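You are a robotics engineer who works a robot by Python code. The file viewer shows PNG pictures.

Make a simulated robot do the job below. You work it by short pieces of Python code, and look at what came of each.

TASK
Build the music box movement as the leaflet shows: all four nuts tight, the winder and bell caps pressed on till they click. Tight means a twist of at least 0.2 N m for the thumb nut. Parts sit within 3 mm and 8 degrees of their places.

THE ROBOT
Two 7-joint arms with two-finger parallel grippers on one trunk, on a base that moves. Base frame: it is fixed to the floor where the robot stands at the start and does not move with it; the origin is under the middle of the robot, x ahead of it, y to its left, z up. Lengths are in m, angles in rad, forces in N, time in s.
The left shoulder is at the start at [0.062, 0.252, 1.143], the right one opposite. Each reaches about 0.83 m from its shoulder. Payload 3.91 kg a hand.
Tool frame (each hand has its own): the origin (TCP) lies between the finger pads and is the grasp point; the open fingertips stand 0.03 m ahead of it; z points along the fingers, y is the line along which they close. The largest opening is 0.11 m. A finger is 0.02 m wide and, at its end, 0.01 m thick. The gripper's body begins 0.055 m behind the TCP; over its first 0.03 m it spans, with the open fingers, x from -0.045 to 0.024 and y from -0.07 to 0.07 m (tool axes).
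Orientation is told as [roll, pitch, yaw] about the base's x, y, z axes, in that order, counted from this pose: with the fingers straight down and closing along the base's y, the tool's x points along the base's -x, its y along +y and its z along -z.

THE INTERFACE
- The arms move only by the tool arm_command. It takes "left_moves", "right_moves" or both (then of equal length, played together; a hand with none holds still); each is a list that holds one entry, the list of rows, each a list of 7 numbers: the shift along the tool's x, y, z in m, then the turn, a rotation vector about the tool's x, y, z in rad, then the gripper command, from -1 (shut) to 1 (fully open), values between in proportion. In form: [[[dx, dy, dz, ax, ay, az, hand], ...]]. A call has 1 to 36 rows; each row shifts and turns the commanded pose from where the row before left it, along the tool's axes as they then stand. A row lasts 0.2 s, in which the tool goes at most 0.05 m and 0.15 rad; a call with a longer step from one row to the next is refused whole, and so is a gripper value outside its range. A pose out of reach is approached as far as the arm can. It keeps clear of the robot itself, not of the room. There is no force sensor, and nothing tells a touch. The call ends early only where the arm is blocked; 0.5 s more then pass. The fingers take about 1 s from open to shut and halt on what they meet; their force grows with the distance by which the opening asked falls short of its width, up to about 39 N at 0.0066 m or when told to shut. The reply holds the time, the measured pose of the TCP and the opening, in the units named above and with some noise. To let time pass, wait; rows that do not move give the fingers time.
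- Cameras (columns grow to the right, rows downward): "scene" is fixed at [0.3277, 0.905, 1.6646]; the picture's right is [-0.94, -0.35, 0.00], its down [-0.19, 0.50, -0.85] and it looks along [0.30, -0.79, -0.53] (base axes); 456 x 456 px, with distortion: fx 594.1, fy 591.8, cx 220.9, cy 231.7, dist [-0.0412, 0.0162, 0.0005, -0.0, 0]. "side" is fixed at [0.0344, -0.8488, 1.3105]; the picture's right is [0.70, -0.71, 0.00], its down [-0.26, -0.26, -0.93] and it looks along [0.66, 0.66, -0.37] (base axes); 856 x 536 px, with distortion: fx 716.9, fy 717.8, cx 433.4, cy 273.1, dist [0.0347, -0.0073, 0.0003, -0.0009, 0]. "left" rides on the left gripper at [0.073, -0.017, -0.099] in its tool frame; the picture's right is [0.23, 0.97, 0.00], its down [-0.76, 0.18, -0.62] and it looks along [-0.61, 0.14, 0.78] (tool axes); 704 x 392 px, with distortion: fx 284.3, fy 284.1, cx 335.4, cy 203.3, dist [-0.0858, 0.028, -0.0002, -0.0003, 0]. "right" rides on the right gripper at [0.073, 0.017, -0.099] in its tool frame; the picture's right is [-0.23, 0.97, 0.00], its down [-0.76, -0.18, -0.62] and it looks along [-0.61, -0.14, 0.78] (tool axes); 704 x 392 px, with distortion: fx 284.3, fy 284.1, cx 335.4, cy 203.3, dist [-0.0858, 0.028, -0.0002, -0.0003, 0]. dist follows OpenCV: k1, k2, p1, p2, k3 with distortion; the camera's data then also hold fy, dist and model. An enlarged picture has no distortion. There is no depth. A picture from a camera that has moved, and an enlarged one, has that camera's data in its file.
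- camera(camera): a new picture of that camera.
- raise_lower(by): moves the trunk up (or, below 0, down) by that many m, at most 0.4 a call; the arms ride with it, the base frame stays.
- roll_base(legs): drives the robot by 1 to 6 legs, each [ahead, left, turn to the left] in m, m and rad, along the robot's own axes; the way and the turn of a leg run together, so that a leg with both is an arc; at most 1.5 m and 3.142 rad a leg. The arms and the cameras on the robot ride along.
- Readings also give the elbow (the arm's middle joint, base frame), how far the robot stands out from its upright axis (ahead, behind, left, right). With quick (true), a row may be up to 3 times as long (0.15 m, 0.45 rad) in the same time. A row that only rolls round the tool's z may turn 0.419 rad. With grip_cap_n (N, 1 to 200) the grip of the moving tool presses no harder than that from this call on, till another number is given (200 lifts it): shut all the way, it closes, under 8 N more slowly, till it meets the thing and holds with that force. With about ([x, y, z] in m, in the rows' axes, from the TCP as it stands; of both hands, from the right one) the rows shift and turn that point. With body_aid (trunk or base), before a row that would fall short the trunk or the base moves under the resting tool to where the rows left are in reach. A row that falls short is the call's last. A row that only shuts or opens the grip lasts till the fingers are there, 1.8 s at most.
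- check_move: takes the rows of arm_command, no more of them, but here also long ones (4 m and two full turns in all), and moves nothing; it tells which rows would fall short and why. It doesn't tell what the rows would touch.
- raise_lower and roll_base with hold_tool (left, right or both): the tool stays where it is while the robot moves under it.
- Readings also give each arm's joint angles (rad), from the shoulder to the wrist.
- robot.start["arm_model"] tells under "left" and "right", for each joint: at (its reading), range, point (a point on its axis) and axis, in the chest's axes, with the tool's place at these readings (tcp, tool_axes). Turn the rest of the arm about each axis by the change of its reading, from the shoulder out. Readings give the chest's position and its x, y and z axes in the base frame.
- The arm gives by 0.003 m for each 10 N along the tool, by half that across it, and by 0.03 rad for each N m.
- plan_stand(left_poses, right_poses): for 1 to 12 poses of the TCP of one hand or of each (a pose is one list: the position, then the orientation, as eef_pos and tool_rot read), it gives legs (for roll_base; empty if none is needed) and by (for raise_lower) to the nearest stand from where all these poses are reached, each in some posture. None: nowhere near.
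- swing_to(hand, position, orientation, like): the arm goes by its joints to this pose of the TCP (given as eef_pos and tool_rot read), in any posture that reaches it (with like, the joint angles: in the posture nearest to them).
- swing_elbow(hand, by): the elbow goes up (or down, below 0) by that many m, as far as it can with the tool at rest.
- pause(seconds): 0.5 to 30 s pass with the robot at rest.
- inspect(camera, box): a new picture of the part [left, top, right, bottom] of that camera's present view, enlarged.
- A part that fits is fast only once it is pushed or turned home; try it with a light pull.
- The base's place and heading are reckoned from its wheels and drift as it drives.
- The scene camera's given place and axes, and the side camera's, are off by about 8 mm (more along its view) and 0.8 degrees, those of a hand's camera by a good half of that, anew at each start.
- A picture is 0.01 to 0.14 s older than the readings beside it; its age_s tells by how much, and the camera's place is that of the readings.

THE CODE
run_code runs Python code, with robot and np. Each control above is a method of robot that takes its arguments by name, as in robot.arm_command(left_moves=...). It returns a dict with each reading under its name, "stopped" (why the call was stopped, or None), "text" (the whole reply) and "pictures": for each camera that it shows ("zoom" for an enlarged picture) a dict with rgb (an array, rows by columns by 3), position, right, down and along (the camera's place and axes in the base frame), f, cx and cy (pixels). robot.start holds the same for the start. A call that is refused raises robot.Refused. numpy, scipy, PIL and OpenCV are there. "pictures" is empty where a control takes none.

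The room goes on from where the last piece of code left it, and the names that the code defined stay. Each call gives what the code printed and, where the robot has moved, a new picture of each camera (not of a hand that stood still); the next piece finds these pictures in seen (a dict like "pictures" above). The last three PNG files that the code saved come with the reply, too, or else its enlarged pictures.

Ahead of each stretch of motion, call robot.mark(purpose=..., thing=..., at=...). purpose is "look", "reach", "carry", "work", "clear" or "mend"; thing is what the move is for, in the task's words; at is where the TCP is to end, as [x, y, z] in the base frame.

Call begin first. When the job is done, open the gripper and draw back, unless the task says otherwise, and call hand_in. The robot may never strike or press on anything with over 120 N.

Request:
begin()

```text
The code runs in /workdir/runs/start0.
time_s: 0.0
left_eef_pos: [0.5657, 0.1617, 1.0654]
left_tool_rot: [0.0, 0.0, 0.002]
left_finger_gap: 0.1098
left_joint angles: [2.065, 0.485, -1.281, 1.428, 1.56, -1.88, 0.946]
left_elbow: [0.3688, 0.3799, 1.1638]
right_eef_pos: [0.3182, -0.5258, 1.1807]
right_tool_rot: [-0.002, 0.001, 0.002]
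right_finger_gap: 0.1101
right_joint angles: [2.398, -0.133, 1.206, 1.833, 1.091, 1.845, 1.304]
right_elbow: [0.3707, -0.237, 1.2739]
trunk travel left (down, up): [-0.406, 0.108]
robot x, y, heading: [0.0022, -0.0017, 0.001]
stands out: [0.617, 0.288, 0.458, 0.595]
chest position: [0.0446, 0.0007, 1.1513]
chest axes: [[0.8974, 0.0, -0.4413], [0.0, 1.0, 0.0], [0.4413, 0.0, 0.8974]]
at 0 s; pictures: scene, right, left, side
```

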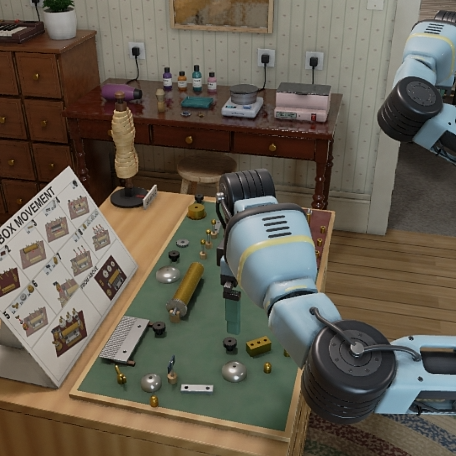

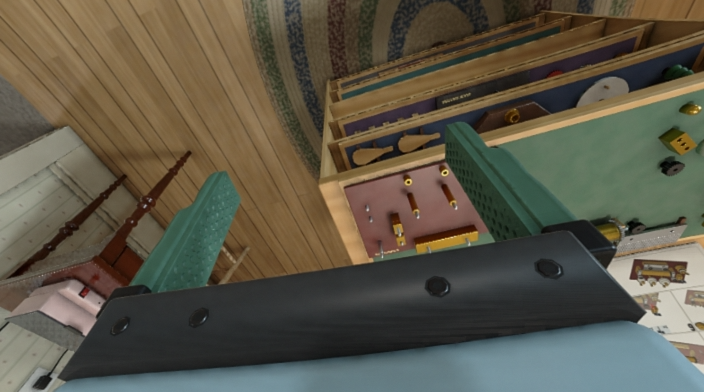

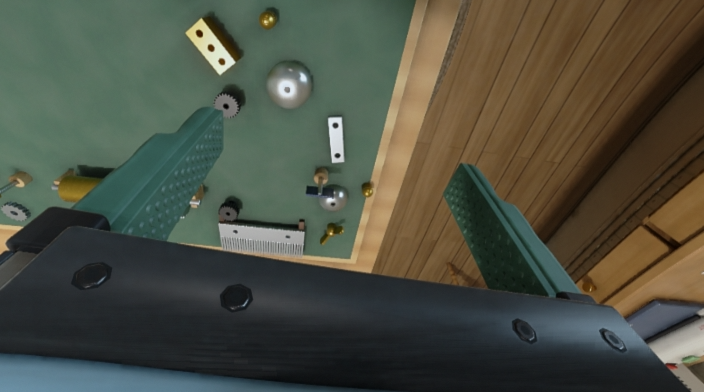

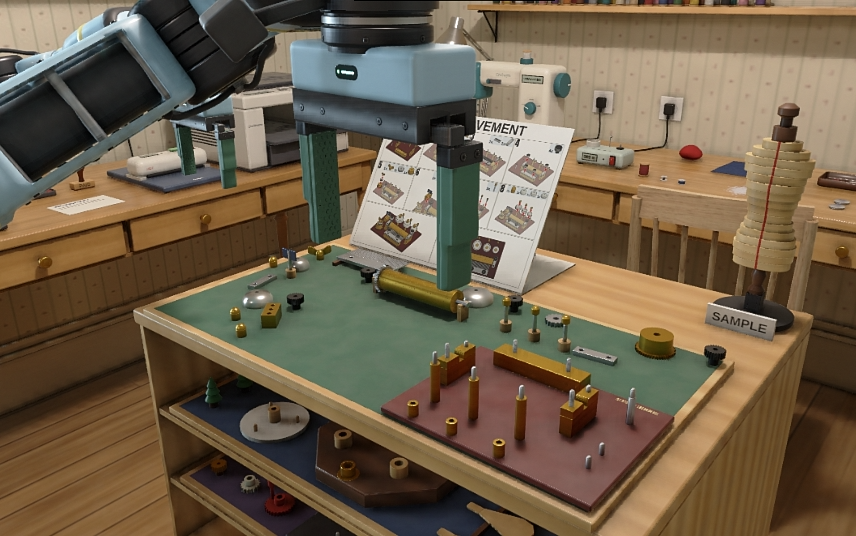

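```python
import numpy as np, cv2
from PIL import Image
def save(p,name): Image.fromarray(p['rgb'] if isinstance(p,dict) else p).save(name)
r=robot.inspect(camera='scene',box=[0,160,150,390]); print(r['text']); print({k:(v if k!='rgb' else v.shape) for k,v in r['pictures']['zoom'].items()})
save(r['pictures']['zoom'],'a.png')
r=robot.inspect(camera='side',box=[340,110,590,300]); save(r['pictures']['zoom'],'b.png')
print(robot.start.keys()); print(robot.start['arm_model'])
```

```text
1.96 times; it has an f, cx and cy of its own
{'position': array([0.3277, 0.905 , 1.6646]), 'right': array([-0.9362, -0.3515,  0.    ]), 'down': array([-0.1868,  0.4977, -0.847 ]), 'along': array([ 0.2977, -0.793 , -0.5316]), 'f': 1164.8, 'cx': 470.5, 'cy': 142.1, 'age_s': 0.126, 'rgb': (456, 456, 3)}
dict_keys(['stopped', 'text', 'time_s', 'left_eef_pos', 'left_tool_rot', 'left_finger_gap', 'left_joint angles', 'left_elbow', 'right_eef_pos', 'right_tool_rot', 'right_finger_gap', 'right_joint angles', 'right_elbow', 'trunk travel left (down, up)', 'robot x, y, heading', 'stands out', 'chest position', 'chest axes', 'pictures', 'arm_model'])
{'left': {'at': [2.06455, 0.48538, -1.28107, 1.42768, 1.55998, -1.87902, 0.94684], 'range': [[-1.15192, 2.96706], [-0.40143, 2.56563], [-2.56563, 2.56563], [0.03491, 2.51327], [-2.86234, 2.86234], [-2.00713, 2.00713], [-3.00197, 3.00197]], 'point': [[0.02, 0.182, 0.0], [0.02, 0.252, 0.0], [0.0978, 0.2986, 0.0419], [0.287, 0.3818, 0.1534], [0.345, 0.3234, 0.2149], [0.4216, 0.162, 0.3232], [0.4459, 0.162, 0.2738]], 'axis': [[0.0, -1.0, 0.0], [-0.474, 0.0, 0.8805], [-0.7789, -0.4665, -0.4192], [0.5716, -0.2527, -0.7807], [-0.3668, 0.7724, -0.5185], [-0.7278, -0.5854, -0.3573], [-0.441, 0.0004, 0.8975]], 'slides': [False, False, False, False, False, False, False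], 'tcp': [0.5054, 0.1619, 0.1526], 'tool_axes': [[-0.8975, -0.0014, -0.441], [-0.0011, 1.0, -0.001], [0.441, -0.0004, -0.8975]]}, 'right': {'at': [2.39861, -0.1323, 1.20637, 1.83294, 1.09101, 1.84394, 1.30341], 'range': [[-1.15192, 2.96706], [-0.40143, 2.56563], [-2.56563, 2.56563], [0.03491, 2.51327], [-2.86234, 2.86234], [-2.00713, 2.00713], [-3.00197, 3.00197]], 'point': [[0.02, -0.182, 0.0], [0.02, -0.252, 0.0], [0.087, -0.2388, 0.0729], [0.2378, -0.2359, 0.2529], [0.2218, -0.3306, 0.2895], [0.1493, -0.5246, 0.3169], [0.1736, -0.5246, 0.2676]], 'axis': [[0.0, -1.0, 0.0], [0.7364, 0.0, -0.6765], [0.6706, 0.1319, 0.73], [0.7199, -0.3532, -0.5975], [-0.3468, -0.9287, 0.1313], [0.8657, -0.263, 0.4259], [0.4412, -0.0011, -0.8974]], 'slides': [False, False, False, False, False, False, False], 'tcp': [0.2332, -0.5248, 0.1464], 'tool_axes': [[-0.8974, -0.0012, -0.4412], [-0.0006, 1.0, -0.0015], [0.4412, -0.0011, -0.8974]]}}
at 0 s; pictures: a.png, b.png
```

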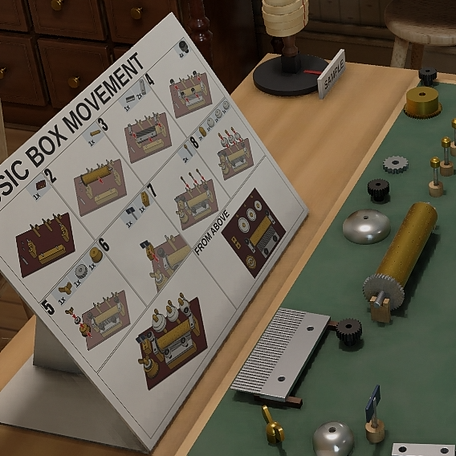

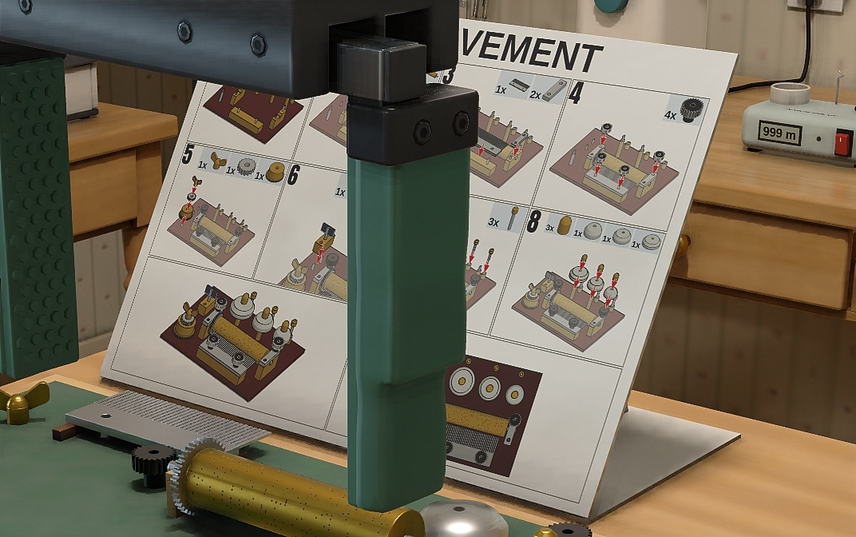

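```python
def zoom(cam,box,name=None):
    r=robot.inspect(camera=cam,box=list(box)); p=r['pictures']['zoom']
    if name: save(p,name)
    return p
def mosaic(ps,name,cols=2):
    ims=[p['rgb'] if isinstance(p,dict) else p for p in ps]
    h=max(i.shape[0] for i in ims); w=max(i.shape[1] for i in ims)
    rows=(len(ims)+cols-1)//cols
    M=np.zeros((rows*h,cols*w,3),np.uint8)
    for k,i in enumerate(ims): M[k//cols*h:k//cols*h+i.shape[0],k%cols*w:k%cols*w+i.shape[1]]=i
    save(M,name)
Z=[zoom('scene',b) for b in ([-0,235,76,311],[30,185,106,261],[0,280,76,356],[50,225,126,301],[30,290,106,366],[70,245,146,321])]
mosaic(Z,'a.png',3)
```

```text
at 0 s; pictures: a.png
```

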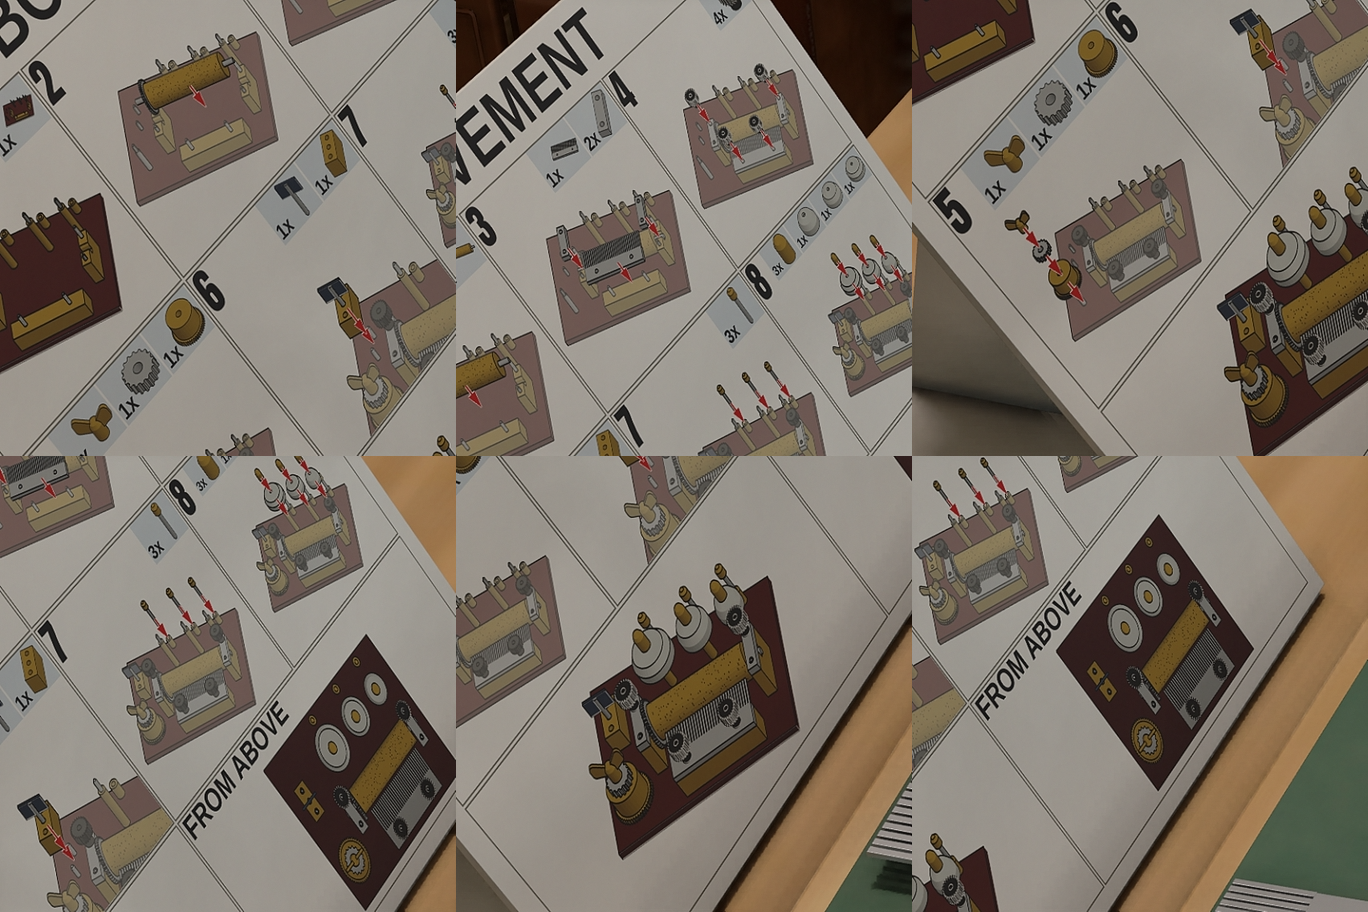

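```python
Z=[zoom('side',b) for b in ([440,120,583,209],[440,190,583,279],[350,150,493,239],[340,190,483,279])]
mosaic(Z,'a.png',2)
Z=[zoom('side',b) for b in ([370,330,690,530],[480,280,740,443],[220,230,400,343],[350,240,530,353])]
mosaic(Z,'b.png',2)
```

```text
at 0 s; pictures: a.png, b.png
```

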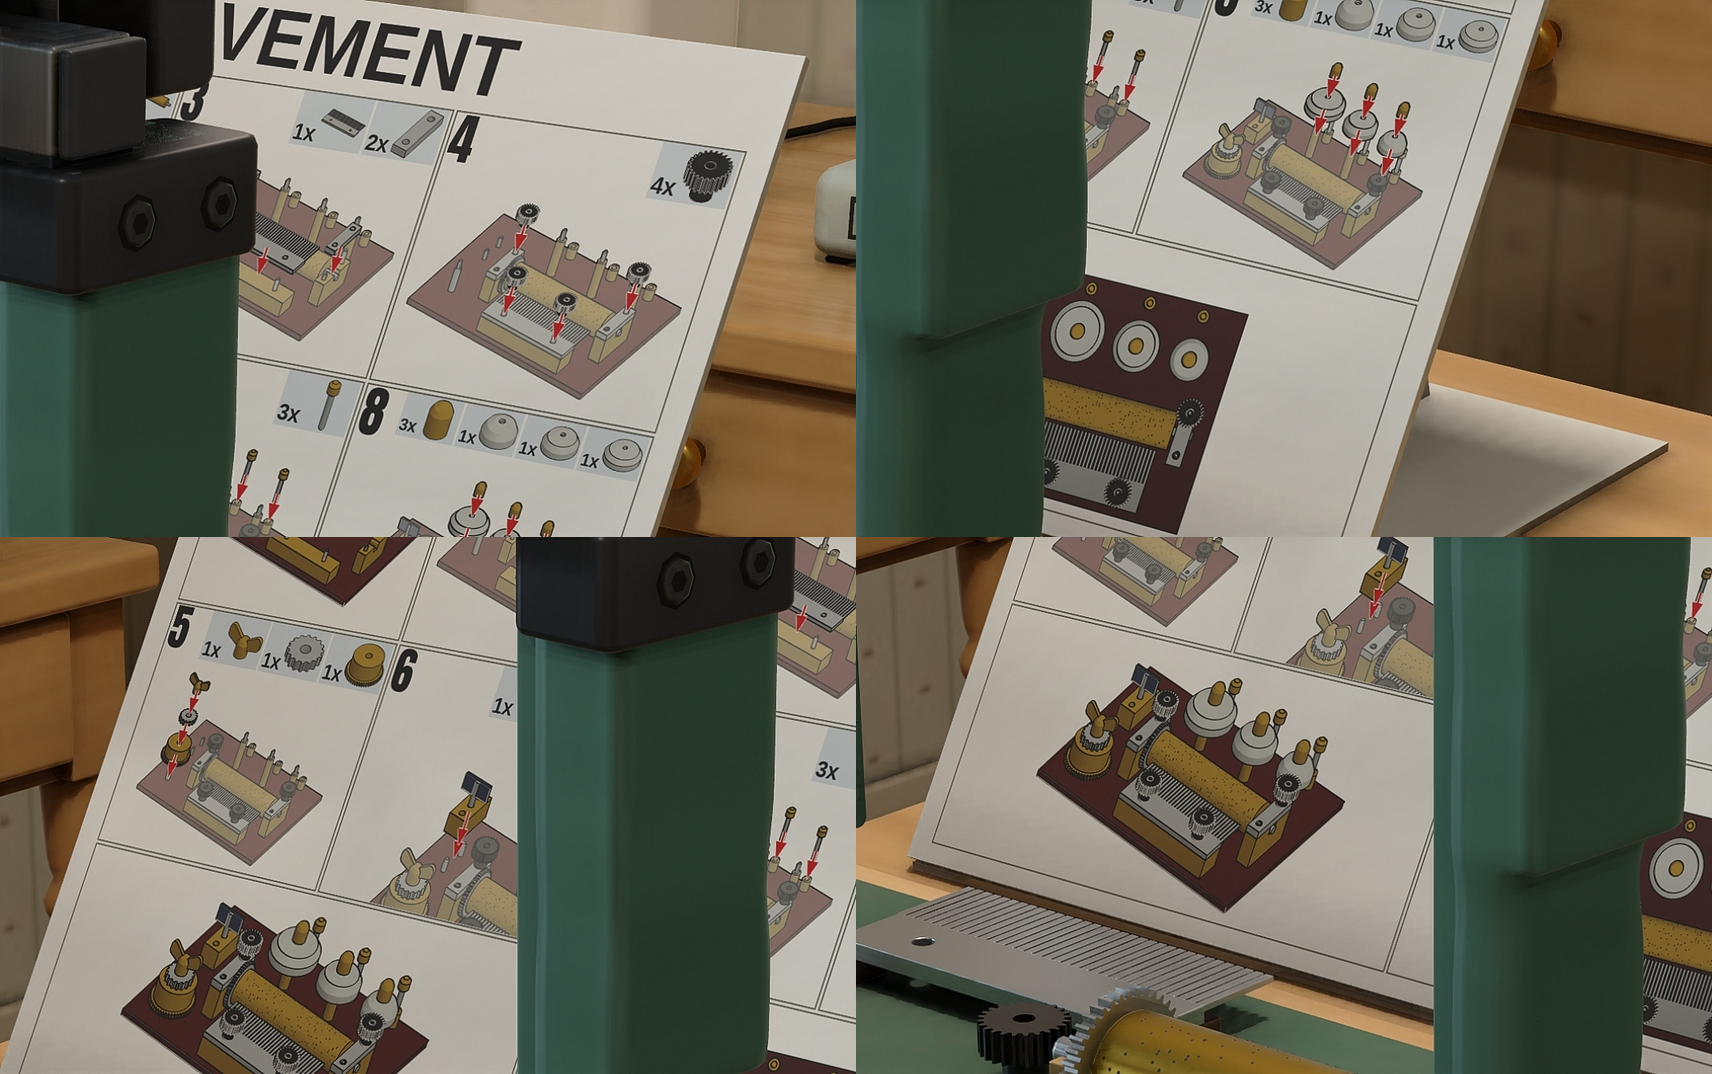

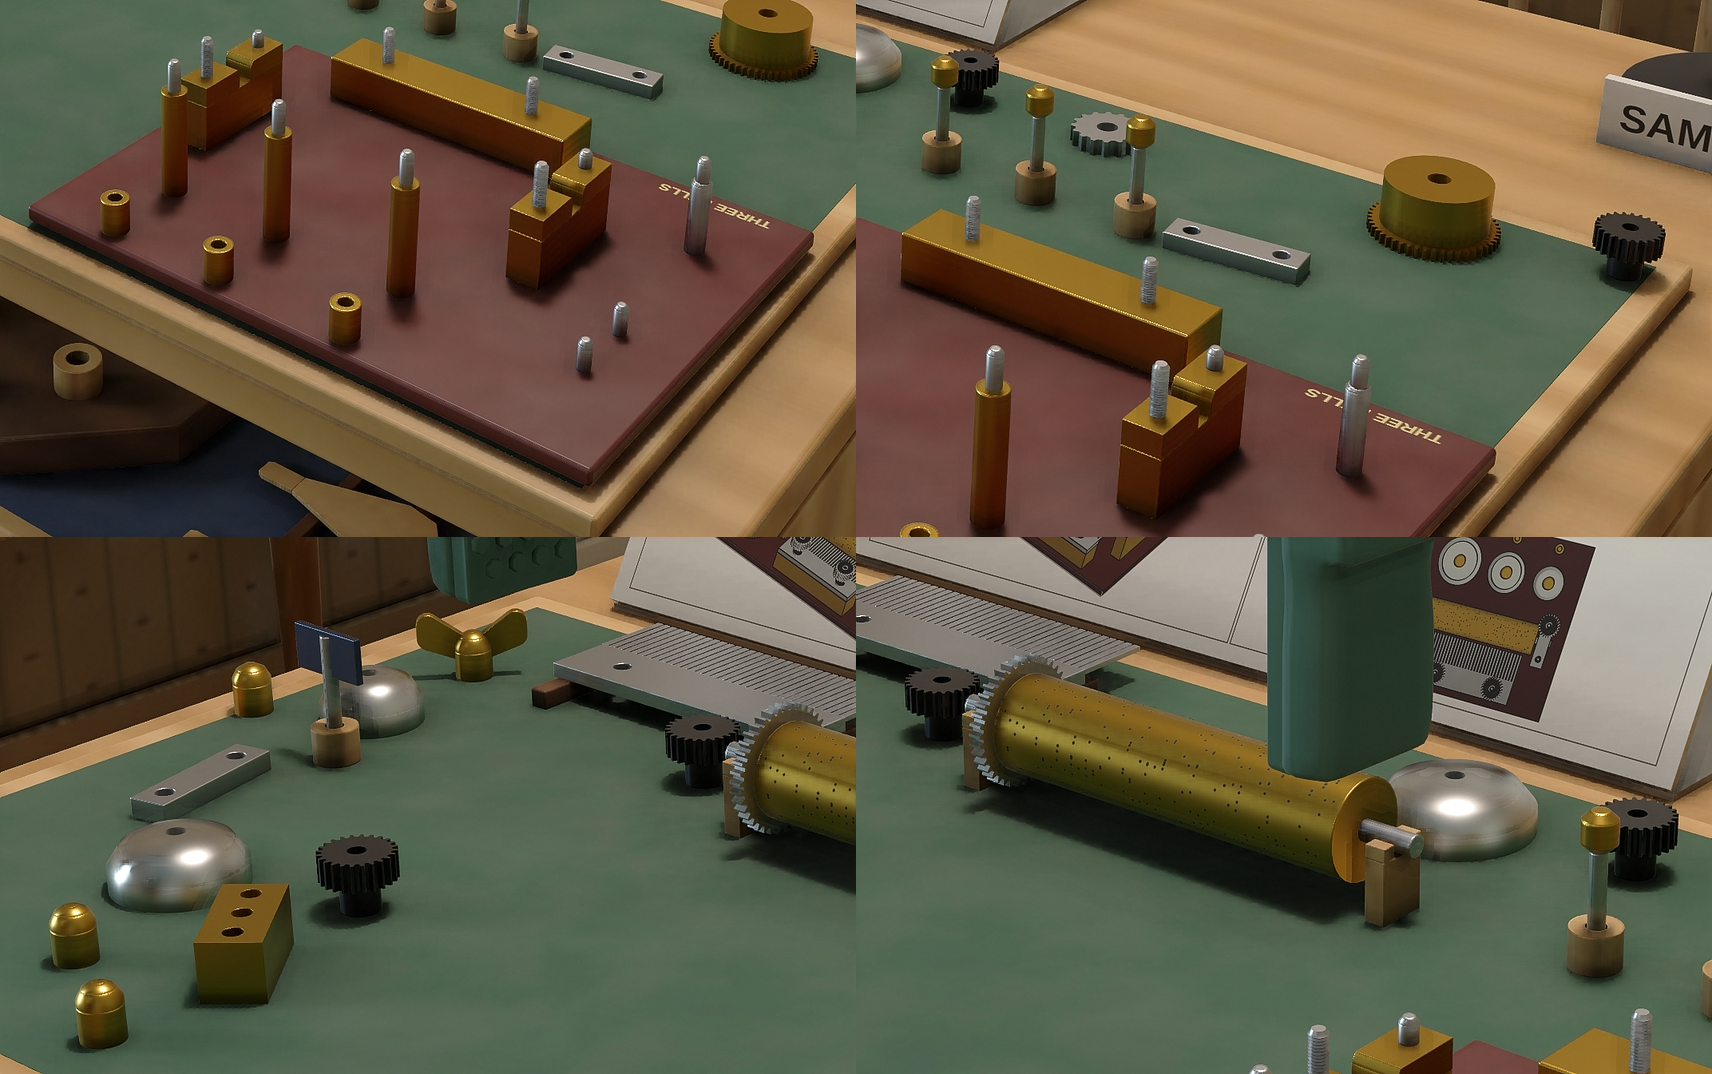

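```python
from scipy.spatial.transform import Rotation as Rot
S0=robot.start
for k,p in S0['pictures'].items(): print(k,{a:(b if a!='rgb' else b.shape) for a,b in p.items()})
def Rcam(p): return np.array([p['right'],p['down'],p['along']]).T
def ray(p,uv):
    uv=np.array(uv,float).reshape(-1,2)
    if p.get('dist') is not None:
        K=np.array([[p['f'],0,p['cx']],[0,p['fy'],p['cy']],[0,0,1]])
        n=cv2.undistortPoints(uv.reshape(-1,1,2),K,np.array(p['dist'],float)).reshape(-1,2)
    else: n=(uv-[p['cx'],p['cy']])/p['f']
    d=np.c_[n,np.ones(len(n))]@Rcam(p).T
    return d/np.linalg.norm(d,axis=1,keepdims=True)
def onz(p,uv,z):
    d=ray(p,uv); o=np.array(p['position']); return np.squeeze(o+d*((z-o[2])/d[:,2:3]))
def tri(obs):
    A=np.zeros((3,3));b=np.zeros(3)
    for p,uv in obs:
        d=ray(p,uv)[0];M=np.eye(3)-np.outer(d,d);A+=M;b+=M@np.array(p['position'])
    X=np.linalg.solve(A,b)
    return X,[round(1000*np.linalg.norm(np.cross(X-p['position'],ray(p,uv)[0])),1) for p,uv in obs]
np.set_printoptions(precision=4,suppress=True,linewidth=160)
P=S0['pictures']
print(tri([(P['scene'],(230,341)),(P['side'],(295,296)),(P['left'],(227,105))]))
print(tri([(P['scene'],(233,366)),(P['side'],(257,292)),(P['left'],(287,89))]))
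print(tri([(P['scene'],(196,206)),(P['side'],(656,333))]))
print(tri([(P['right'],(408,181)),(P['side'],(499,442))]))
print(tri([(P['right'],(445,170)),(P['side'],(451,421))]))
for n,uv in dict(c1=(135,312),c2=(590,525),c3=(733,360)).items(): print(n,onz(P['side'],uv,0.87))
Z=[zoom('scene',b) for b in ([95,310,185,400],[120,330,220,430],[205,320,295,410],[140,235,230,325],[160,180,240,260],[270,195,340,265])]
mosaic(Z,'a.png',3)
Z=[zoom('left',b) for b in ([160,0,400,134],[180,130,420,264],[0,130,230,258])]+[zoom('right',[320,140,540,262])]
mosaic(Z,'b.png',2)
```

```text
scene {'position': array([0.3277, 0.905 , 1.6646]), 'right': array([-0.9362, -0.3515,  0.    ]), 'down': array([-0.1868,  0.4977, -0.847 ]), 'along': array([ 0.2977, -0.793 , -0.5316]), 'f': 594.1, 'cx': 220.9, 'cy': 231.7, 'fy': 591.8, 'dist': array([-0.0412,  0.0162,  0.0005, -0.    ,  0.    ]), 'model': 'radial', 'age_s': 0.126, 'rgb': (456, 456, 3)}
right {'position': array([ 0.2429, -0.5075,  1.2793]), 'right': array([ 0.2278,  0.9737, -0.0015]), 'down': array([ 0.7611, -0.1772,  0.624 ]), 'along': array([ 0.6074, -0.1433, -0.7813]), 'f': 284.3, 'cx': 335.4, 'cy': 203.3, 'fy': 284.1, 'dist': array([-0.0858,  0.028 , -0.0002, -0.0003,  0.    ]), 'model': 'radial', 'age_s': 0.096, 'rgb': (392, 704, 3)}
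left {'position': array([0.4933, 0.145 , 1.1631]), 'right': array([-0.2275,  0.9738, -0.0016]), 'down': array([0.761 , 0.1788, 0.6237]), 'along': array([ 0.6075,  0.1406, -0.7817]), 'f': 284.3, 'cx': 335.4, 'cy': 203.3, 'fy': 284.1, 'dist': array([-0.0858,  0.028 , -0.0002, -0.0003,  0.    ]), 'model': 'radial', 'age_s': 0.127, 'rgb': (392, 704, 3)}
side {'position': array([ 0.0344, -0.8488,  1.3105]), 'right': array([ 0.7042, -0.71  ,  0.    ]), 'down': array([-0.2599, -0.2578, -0.9306]), 'along': array([ 0.6607,  0.6554, -0.366 ]), 'f': 716.9, 'cx': 433.4, 'cy': 273.1, 'fy': 717.8, 'dist': array([ 0.0347, -0.0073,  0.0003, -0.0009,  0.    ]), 'model': 'radial', 'age_s': 0.119, 'rgb': (536, 856, 3)}
(array([0.6275, 0.0561, 0.8488]), [np.float64(8.5), np.float64(6.0), np.float64(5.6)])
(array([0.5976, 0.1193, 0.8461]), [np.float64(6.8), np.float64(5.8), np.float64(5.3)])
(array([ 0.9047, -0.4238,  0.8509]), [np.float64(8.7), np.float64(8.7)])
(array([ 0.5408, -0.4468,  0.8673]), [np.float64(2.2), np.float64(2.2)])
(array([ 0.5341, -0.3823,  0.866 ]), [np.float64(1.3), np.float64(1.3)])
c1 [0.4109 0.1412 0.87  ]
c2 [ 0.4955 -0.5867  0.87  ]
c3 [ 0.8843 -0.5454  0.87  ]
at 0 s; pictures: a.png, b.png
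```

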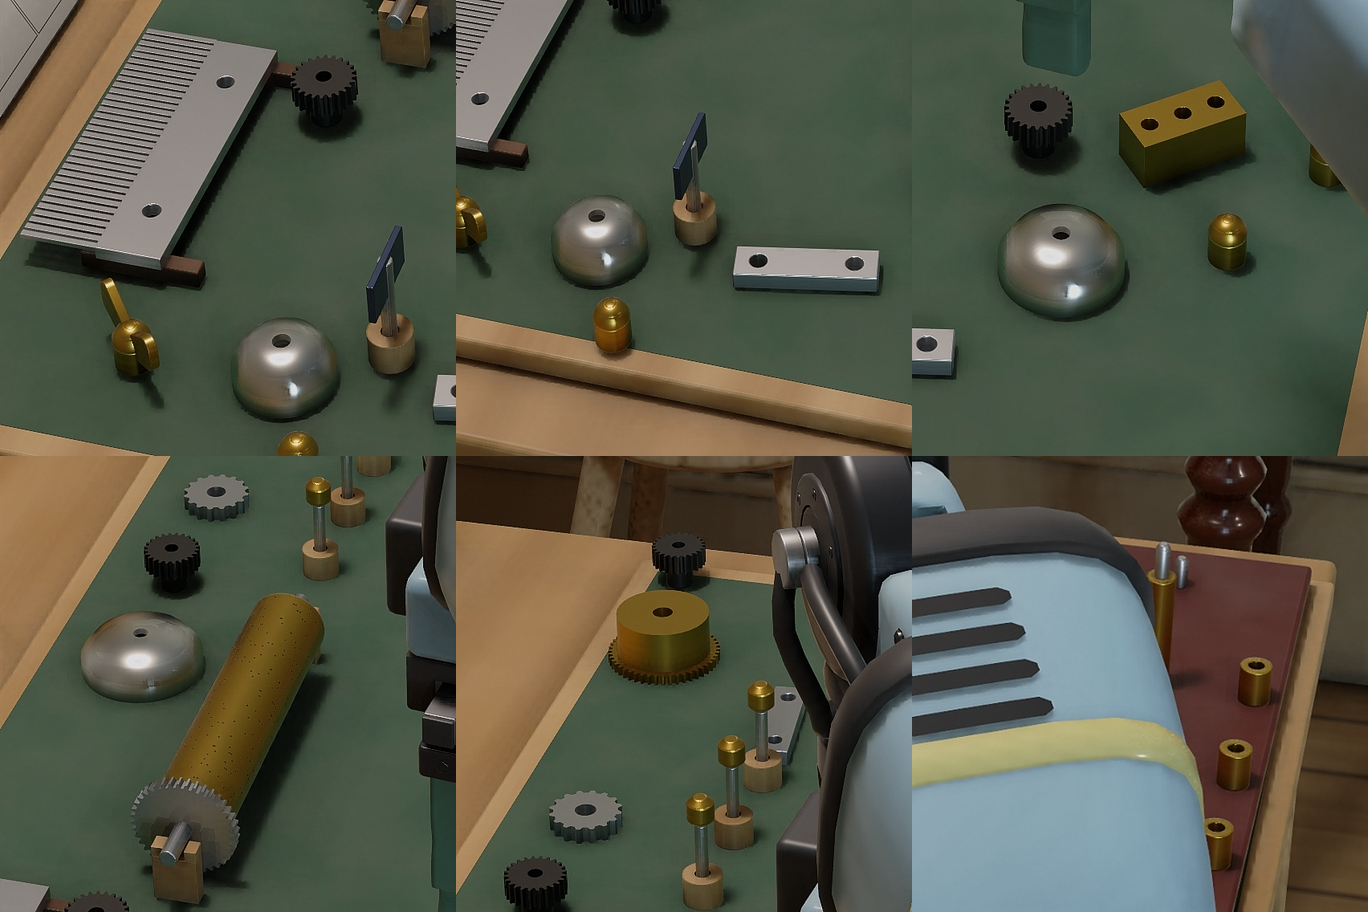

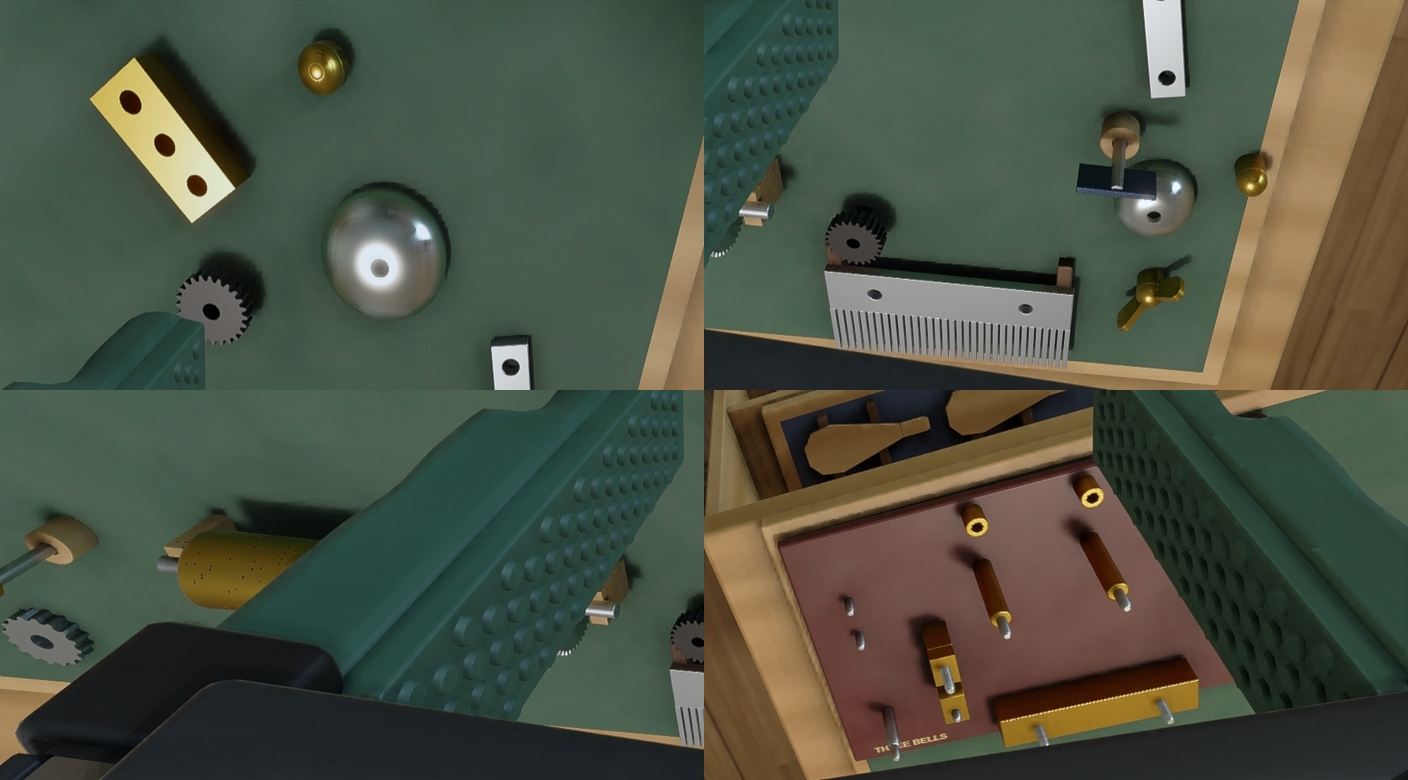

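```python
r=robot.camera(camera='right'); print(r.keys()); print(r['text'])
A=[]
for i in range(12):
    r=robot.inspect(camera='right',box=[320,140,540,262]); p=r['pictures']['zoom']
    A.append(np.r_[p['position'],p['right'],p['along']])
A=np.array(A); print(A.std(0)*1000); print(A.mean(0)); print(r.keys())
for k in S0:
    if k not in('pictures','arm_model','text'): print(k,repr(S0[k]))
r=robot.check_move(right_moves=[[[0,0,0.1,0,0,0,1]]]); print(r)
import time
t=time.time(); r=robot.inspect(camera='side',box=[320,140,540,262]); print(time.time()-t)
```

```text
dict_keys(['stopped', 'text', 'taken', 'pictures'])
taken
[0. 0. 0. 0. 0. 0. 0. 0. 0.]
[ 0.2429 -0.5075  1.2793  0.2278  0.9737 -0.0015  0.6074 -0.1433 -0.7813]
dict_keys(['stopped', 'text', '3.06 times; it has an f, cx and cy of its own', 'pictures'])
stopped None
time_s 0.0
left_eef_pos [0.5657, 0.1617, 1.0654]
left_tool_rot [0.0, 0.0, 0.002]
left_finger_gap 0.1098
left_joint angles [2.065, 0.485, -1.281, 1.428, 1.56, -1.88, 0.946]
left_elbow [0.3688, 0.3799, 1.1638]
right_eef_pos [0.3182, -0.5258, 1.1807]
right_tool_rot [-0.002, 0.001, 0.002]
right_finger_gap 0.1101
right_joint angles [2.398, -0.133, 1.206, 1.833, 1.091, 1.845, 1.304]
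right_elbow [0.3707, -0.237, 1.2739]
trunk travel left (down, up) [-0.406, 0.108]
robot x, y, heading [0.0022, -0.0017, 0.001]
stands out [0.617, 0.288, 0.458, 0.595]
chest position [0.0446, 0.0007, 1.1513]
chest axes [[0.8974, 0.0, -0.4413], [0.0, 1.0, 0.0], [0.4413, 0.0, 0.8974]]
{'stopped': None, 'text': 'every row is in reach', 'every row is in reach': '', 'pictures': {}}
1.1515400409698486
at 0 s; pictures: scene, side, 039_zoom.png, 040_zoom.png, 042_zoom.png
```

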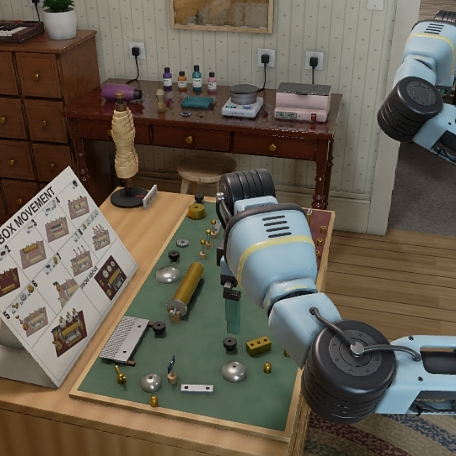

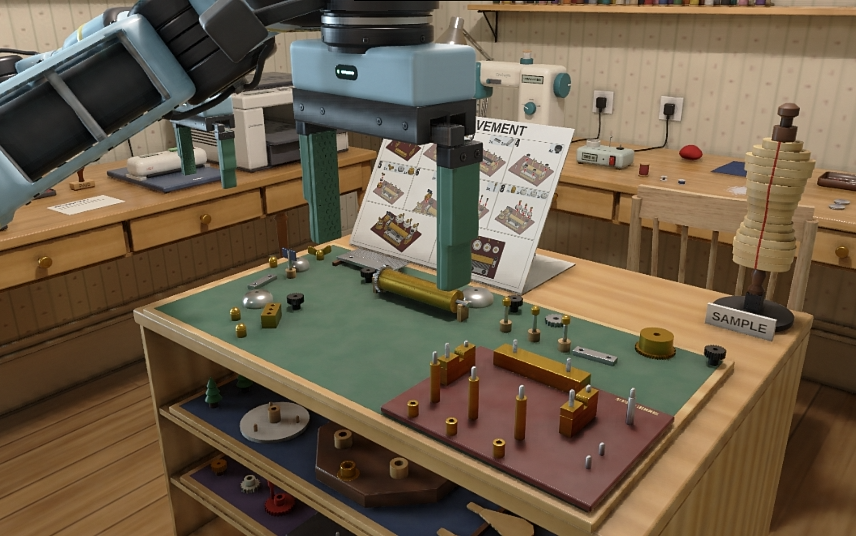

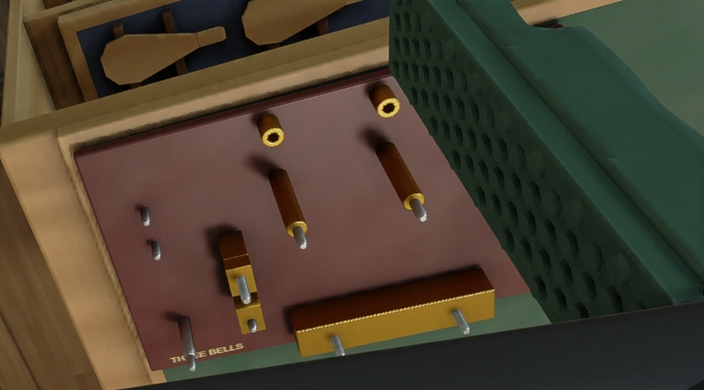

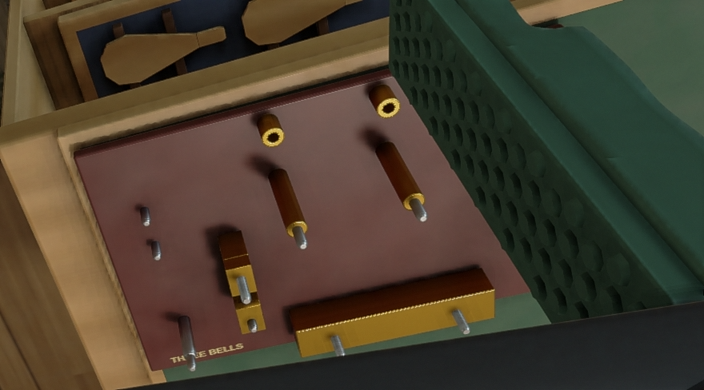

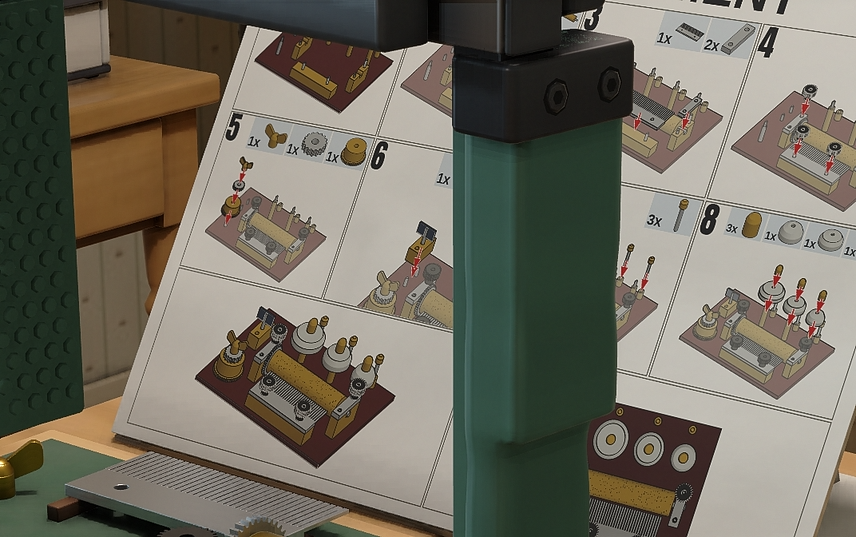

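```python
import pickle
SZ={'scene':(456,456),'side':(856,536),'left':(704,392),'right':(704,392)}
BASE={k:{a:b for a,b in p.items() if a!='rgb'} for k,p in S0['pictures'].items()}
PICS={}
def stitch(cam,box,mag,name):
    W,H=SZ[cam]; tw,th=W/mag,H/mag
    l,t,r_,b=box
    nx=max(1,int(np.ceil((r_-l-tw)/(tw*0.9)))+1); ny=max(1,int(np.ceil((b-t-th)/(th*0.9)))+1)
    tiles=[]
    for y in np.linspace(t,max(t,b-th),ny):
        for x in np.linspace(l,max(l,r_-tw),nx):
            tiles.append(zoom(cam,[int(x),int(y),min(W,int(x+tw+1)),min(H,int(y+th+1))]))
    f=BASE[cam]['f']*mag
    lo=np.min([[-p['cx']/p['f'],-p['cy']/p['f']] for p in tiles],0); hi=np.max([[(W-p['cx'])/p['f'],(H-p['cy'])/p['f']] for p in tiles],0)
    cx,cy=np.round(-lo*f); w,h=np.ceil((hi-lo)*f).astype(int)
    acc=np.zeros((h,w,3),np.float32); wt=np.zeros((h,w),np.float32)
    for p in tiles:
        s=f/p['f']; M=np.array([[s,0,cx-s*p['cx']],[0,s,cy-s*p['cy']]])
        hh,ww=p['rgb'].shape[:2]
        m=np.minimum.outer(np.minimum(np.arange(hh),np.arange(hh)[::-1]),np.minimum(np.arange(ww),np.arange(ww)[::-1])).clip(0,20).astype(np.float32)
        mw=cv2.warpAffine(m,M,(int(w),int(h))); acc+=cv2.warpAffine(p['rgb'],M,(int(w),int(h)),flags=cv2.INTER_CUBIC)*mw[...,None]; wt+=mw
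    p={k:np.array(tiles[0][k]) for k in('position','right','down','along')}
    p.update(rgb=(acc/np.maximum(wt,1e-3)[...,None]).clip(0,255).astype(np.uint8),f=f,cx=cx,cy=cy,cam=cam,name=name)
    PICS[name]=p; return p
stitch('side',[215,230,745,525],6,'sd0')
stitch('scene',[90,180,340,420],6,'sc0')
stitch('left',[0,0,400,265],5,'l0')
stitch('right',[335,150,500,265],6,'r0')
stitch('right',[570,90,704,260],5,'r0b')
for k,p in PICS.items(): print(k,p['rgb'].shape,p['f'],p['cx'],p['cy'])
def gridview(p,name,box=None,scale=1.0,step=100,gamma=0.8):
    im=p['rgb']; 
    if box is None: box=[0,0,im.shape[1],im.shape[0]]
    l,t,r_,b=[int(v) for v in box]; l=max(l,0);t=max(t,0)
    im=cv2.resize(im[t:b,l:r_],None,fx=scale,fy=scale,interpolation=cv2.INTER_AREA if scale<1 else cv2.INTER_CUBIC)
    im=(255*(im/255.)**gamma).astype(np.uint8)
    for x in range(-(-l//step)*step,r_,step):
        X=int((x-l+.5)*scale); cv2.line(im,(X,0),(X,8),(255,255,0),1); cv2.putText(im,str(x),(X+2,18),0,0.35,(255,255,0),1)
    for y in range(-(-t//step)*step,b,step):
        Y=int((y-t+.5)*scale); cv2.line(im,(0,Y),(8,Y),(255,255,0),1); cv2.putText(im,str(y),(10,Y+4),0,0.35,(255,255,0),1)
    if name: save(im,name)
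    return im
gridview(PICS['sd0'],'a.png',scale=0.5,step=200); gridview(PICS['sc0'],'b.png',scale=0.8,step=200); gridview(PICS['l0'],'c.png',scale=0.5,step=200)
```

```text
sd0 (1768, 3178, 3) 4301.4 1309.0 259.0
sc0 (1459, 1518, 3) 3564.6000000000004 791.0 312.0
l0 (1429, 2157, 3) 1421.5 1796.0 1087.0
r0 (723, 1039, 3) 1705.8000000000002 11.0 332.0
r0b (918, 773, 3) 1421.5 -1214.0 607.0
at 0 s; pictures: a.png, b.png, c.png
```

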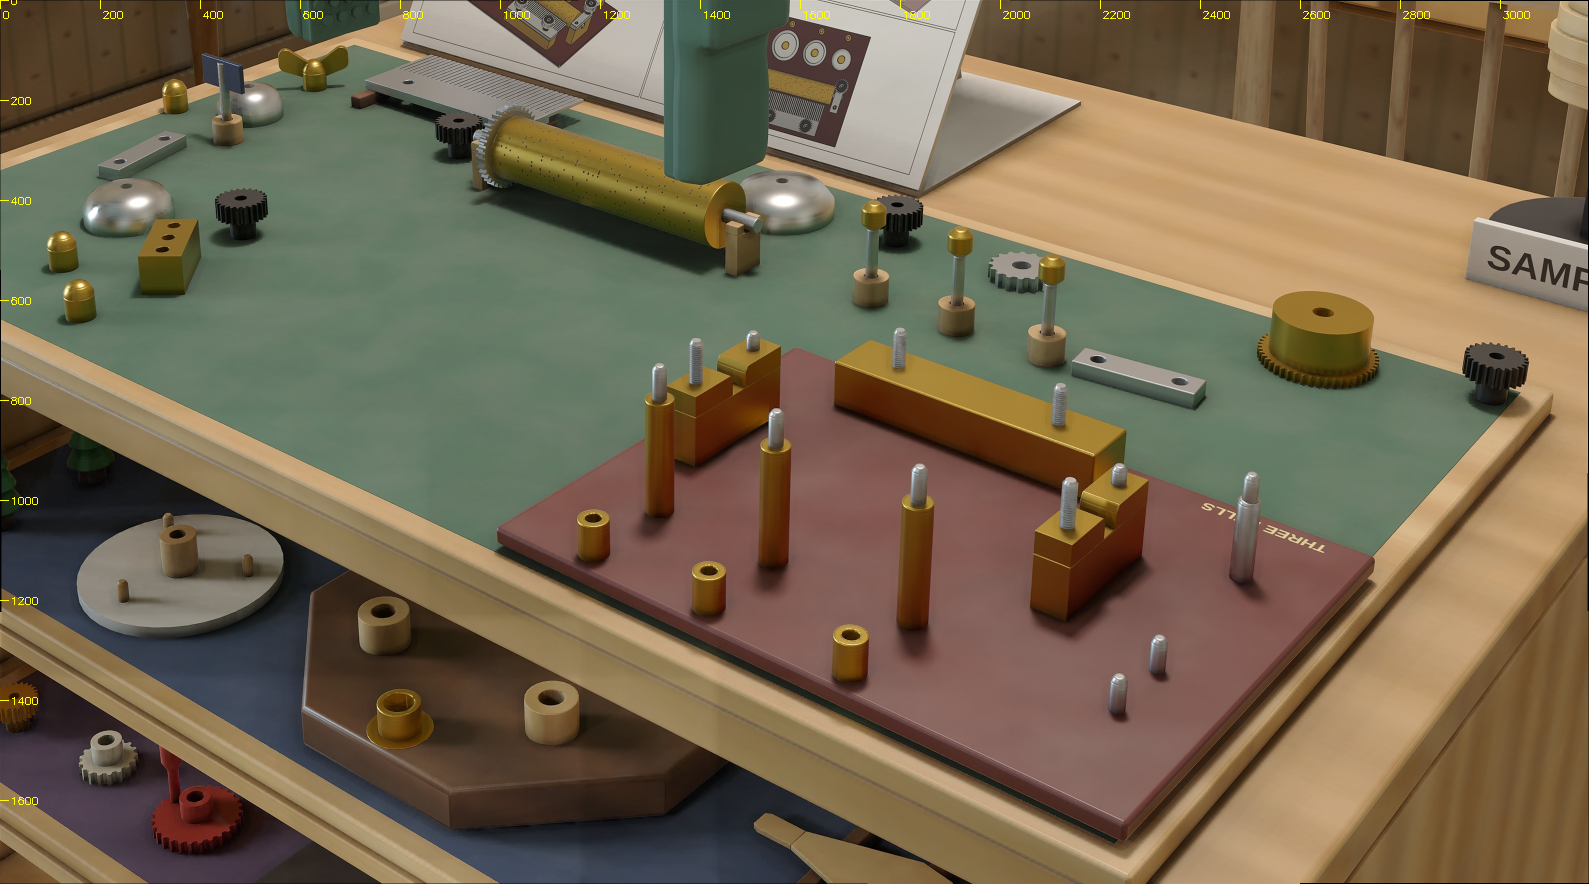

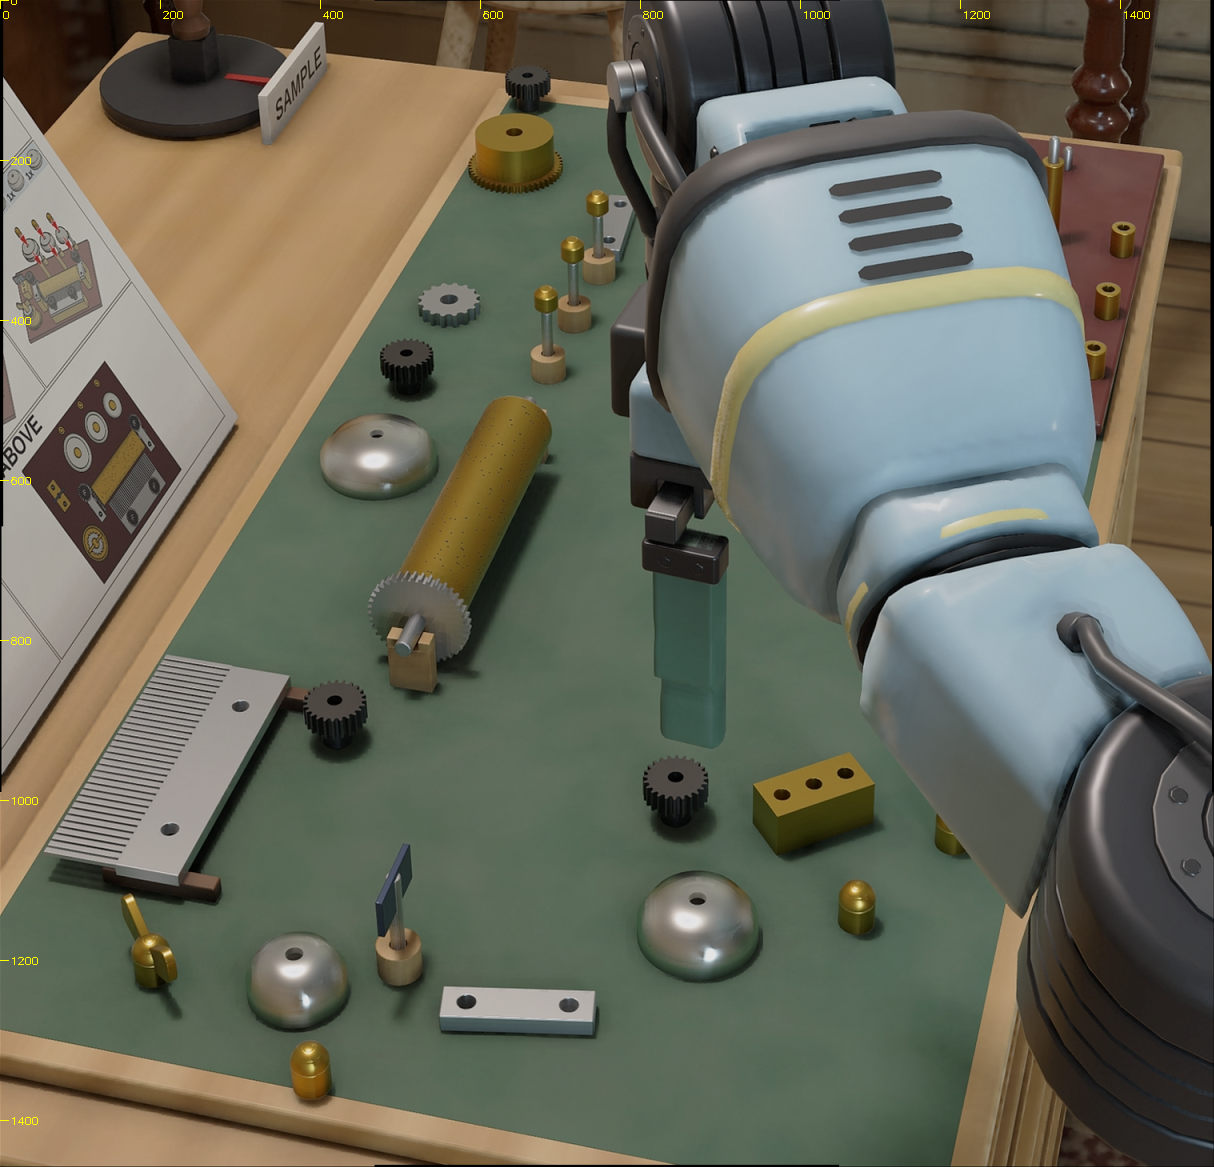

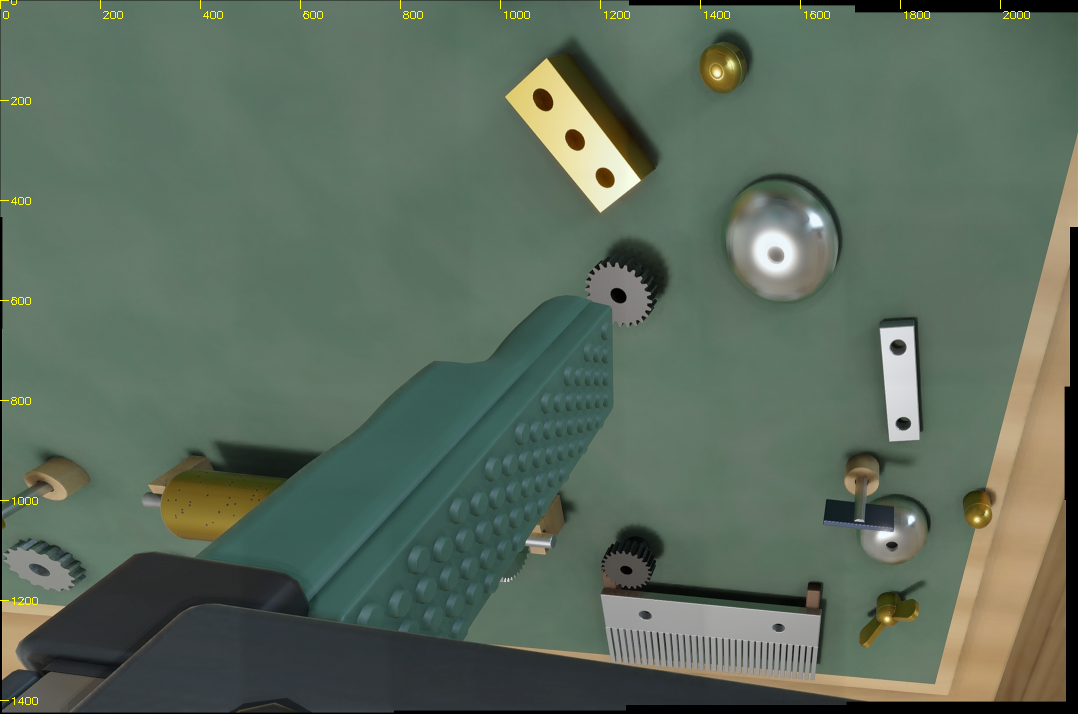

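```python
OBS={}
def put(pic,s,**kw):
    for k,uv in kw.items(): OBS[(pic,k)]=(np.array(uv,float)+.5)/s-.5
put('sd0',0.5,g1=(162,250),g2=(168,238),g3=(174,226),nA=(241,198),bM=(126,186),sL1=(119,161),sL2=(164,139),nB=(459,120),c1=(408,82),bL=(782,181),nC=(897,204),rat=(1022,265),bar=(1323,312),nD=(1496,356),sR1=(1098,359),sR2=(1180,382),k1=(593,518),k2=(709,570),k3=(850,635),
    p1=(659,366),p2=(776,411),p3=(920,467),gp1=(1119,677),gp2=(1159,637),arb=(1251,475),tL=(696,341),uL=(753,333),tR=(1070,480),uR=(1120,466),cL=(900,330),cR=(1061,386),h1=(874,204),h2=(960,230),h3=(1052,258))
put('sc0',0.8,g1=(845,773),g2=(814,784),g3=(781,794),nA=(675,777),bM=(697,899),sL1=(569,1005),sL2=(466,1002),bS=(294,954),nB=(335,701),c1=(170,829),c2=(240,706),bL=(377,434),nC=(406,353),rat=(449,299),bar=(514,132),nD=(528,75),sR1=(609,240),sR2=(621,204),k1=(1096,347),k2=(1108,287),k3=(1123,227),p3=(1054,138),gp1=(1069,148),h1=(545,289),h2=(572,239),h3=(597,194))
put('l0',0.5,g1=(543,99),g2=(575,140),g3=(605,177),nA=(618,295),bM=(776,255),sL1=(898,347),sL2=(903,423),bS=(892,545),nB=(626,570),c1=(779,628),c2=(645,615),rat=(39,570))
def sheet(keys,name,half=24,mag=3,cols=10):
    T=[]
    for k in keys:
        p=PICS[k[0]]; u,v=OBS[k]; n=2*half*mag
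        M=np.array([[mag,0,n/2-mag*u],[0,mag,n/2-mag*v]],float)
        im=cv2.warpAffine(p['rgb'],M,(n,n),flags=cv2.INTER_CUBIC); im=(255*(im/255.)**0.7).astype(np.uint8)
        c=n//2
        for d in((1,0),(-1,0),(0,1),(0,-1)): cv2.line(im,(c+d[0]*3,c+d[1]*3),(c+d[0]*9,c+d[1]*9),(255,0,0),1)
        cv2.putText(im,k[0]+' '+k[1],(2,11),0,0.4,(0,255,255),1); im[:,0]=0; im[0]=0; T.append(im)
    mosaic(T,name,cols)
sheet(list(OBS),'a.png')
gridview(PICS['r0'],'b.png'); gridview(PICS['r0b'],'c.png')
```

```text
at 0 s; pictures: a.png, b.png, c.png
```

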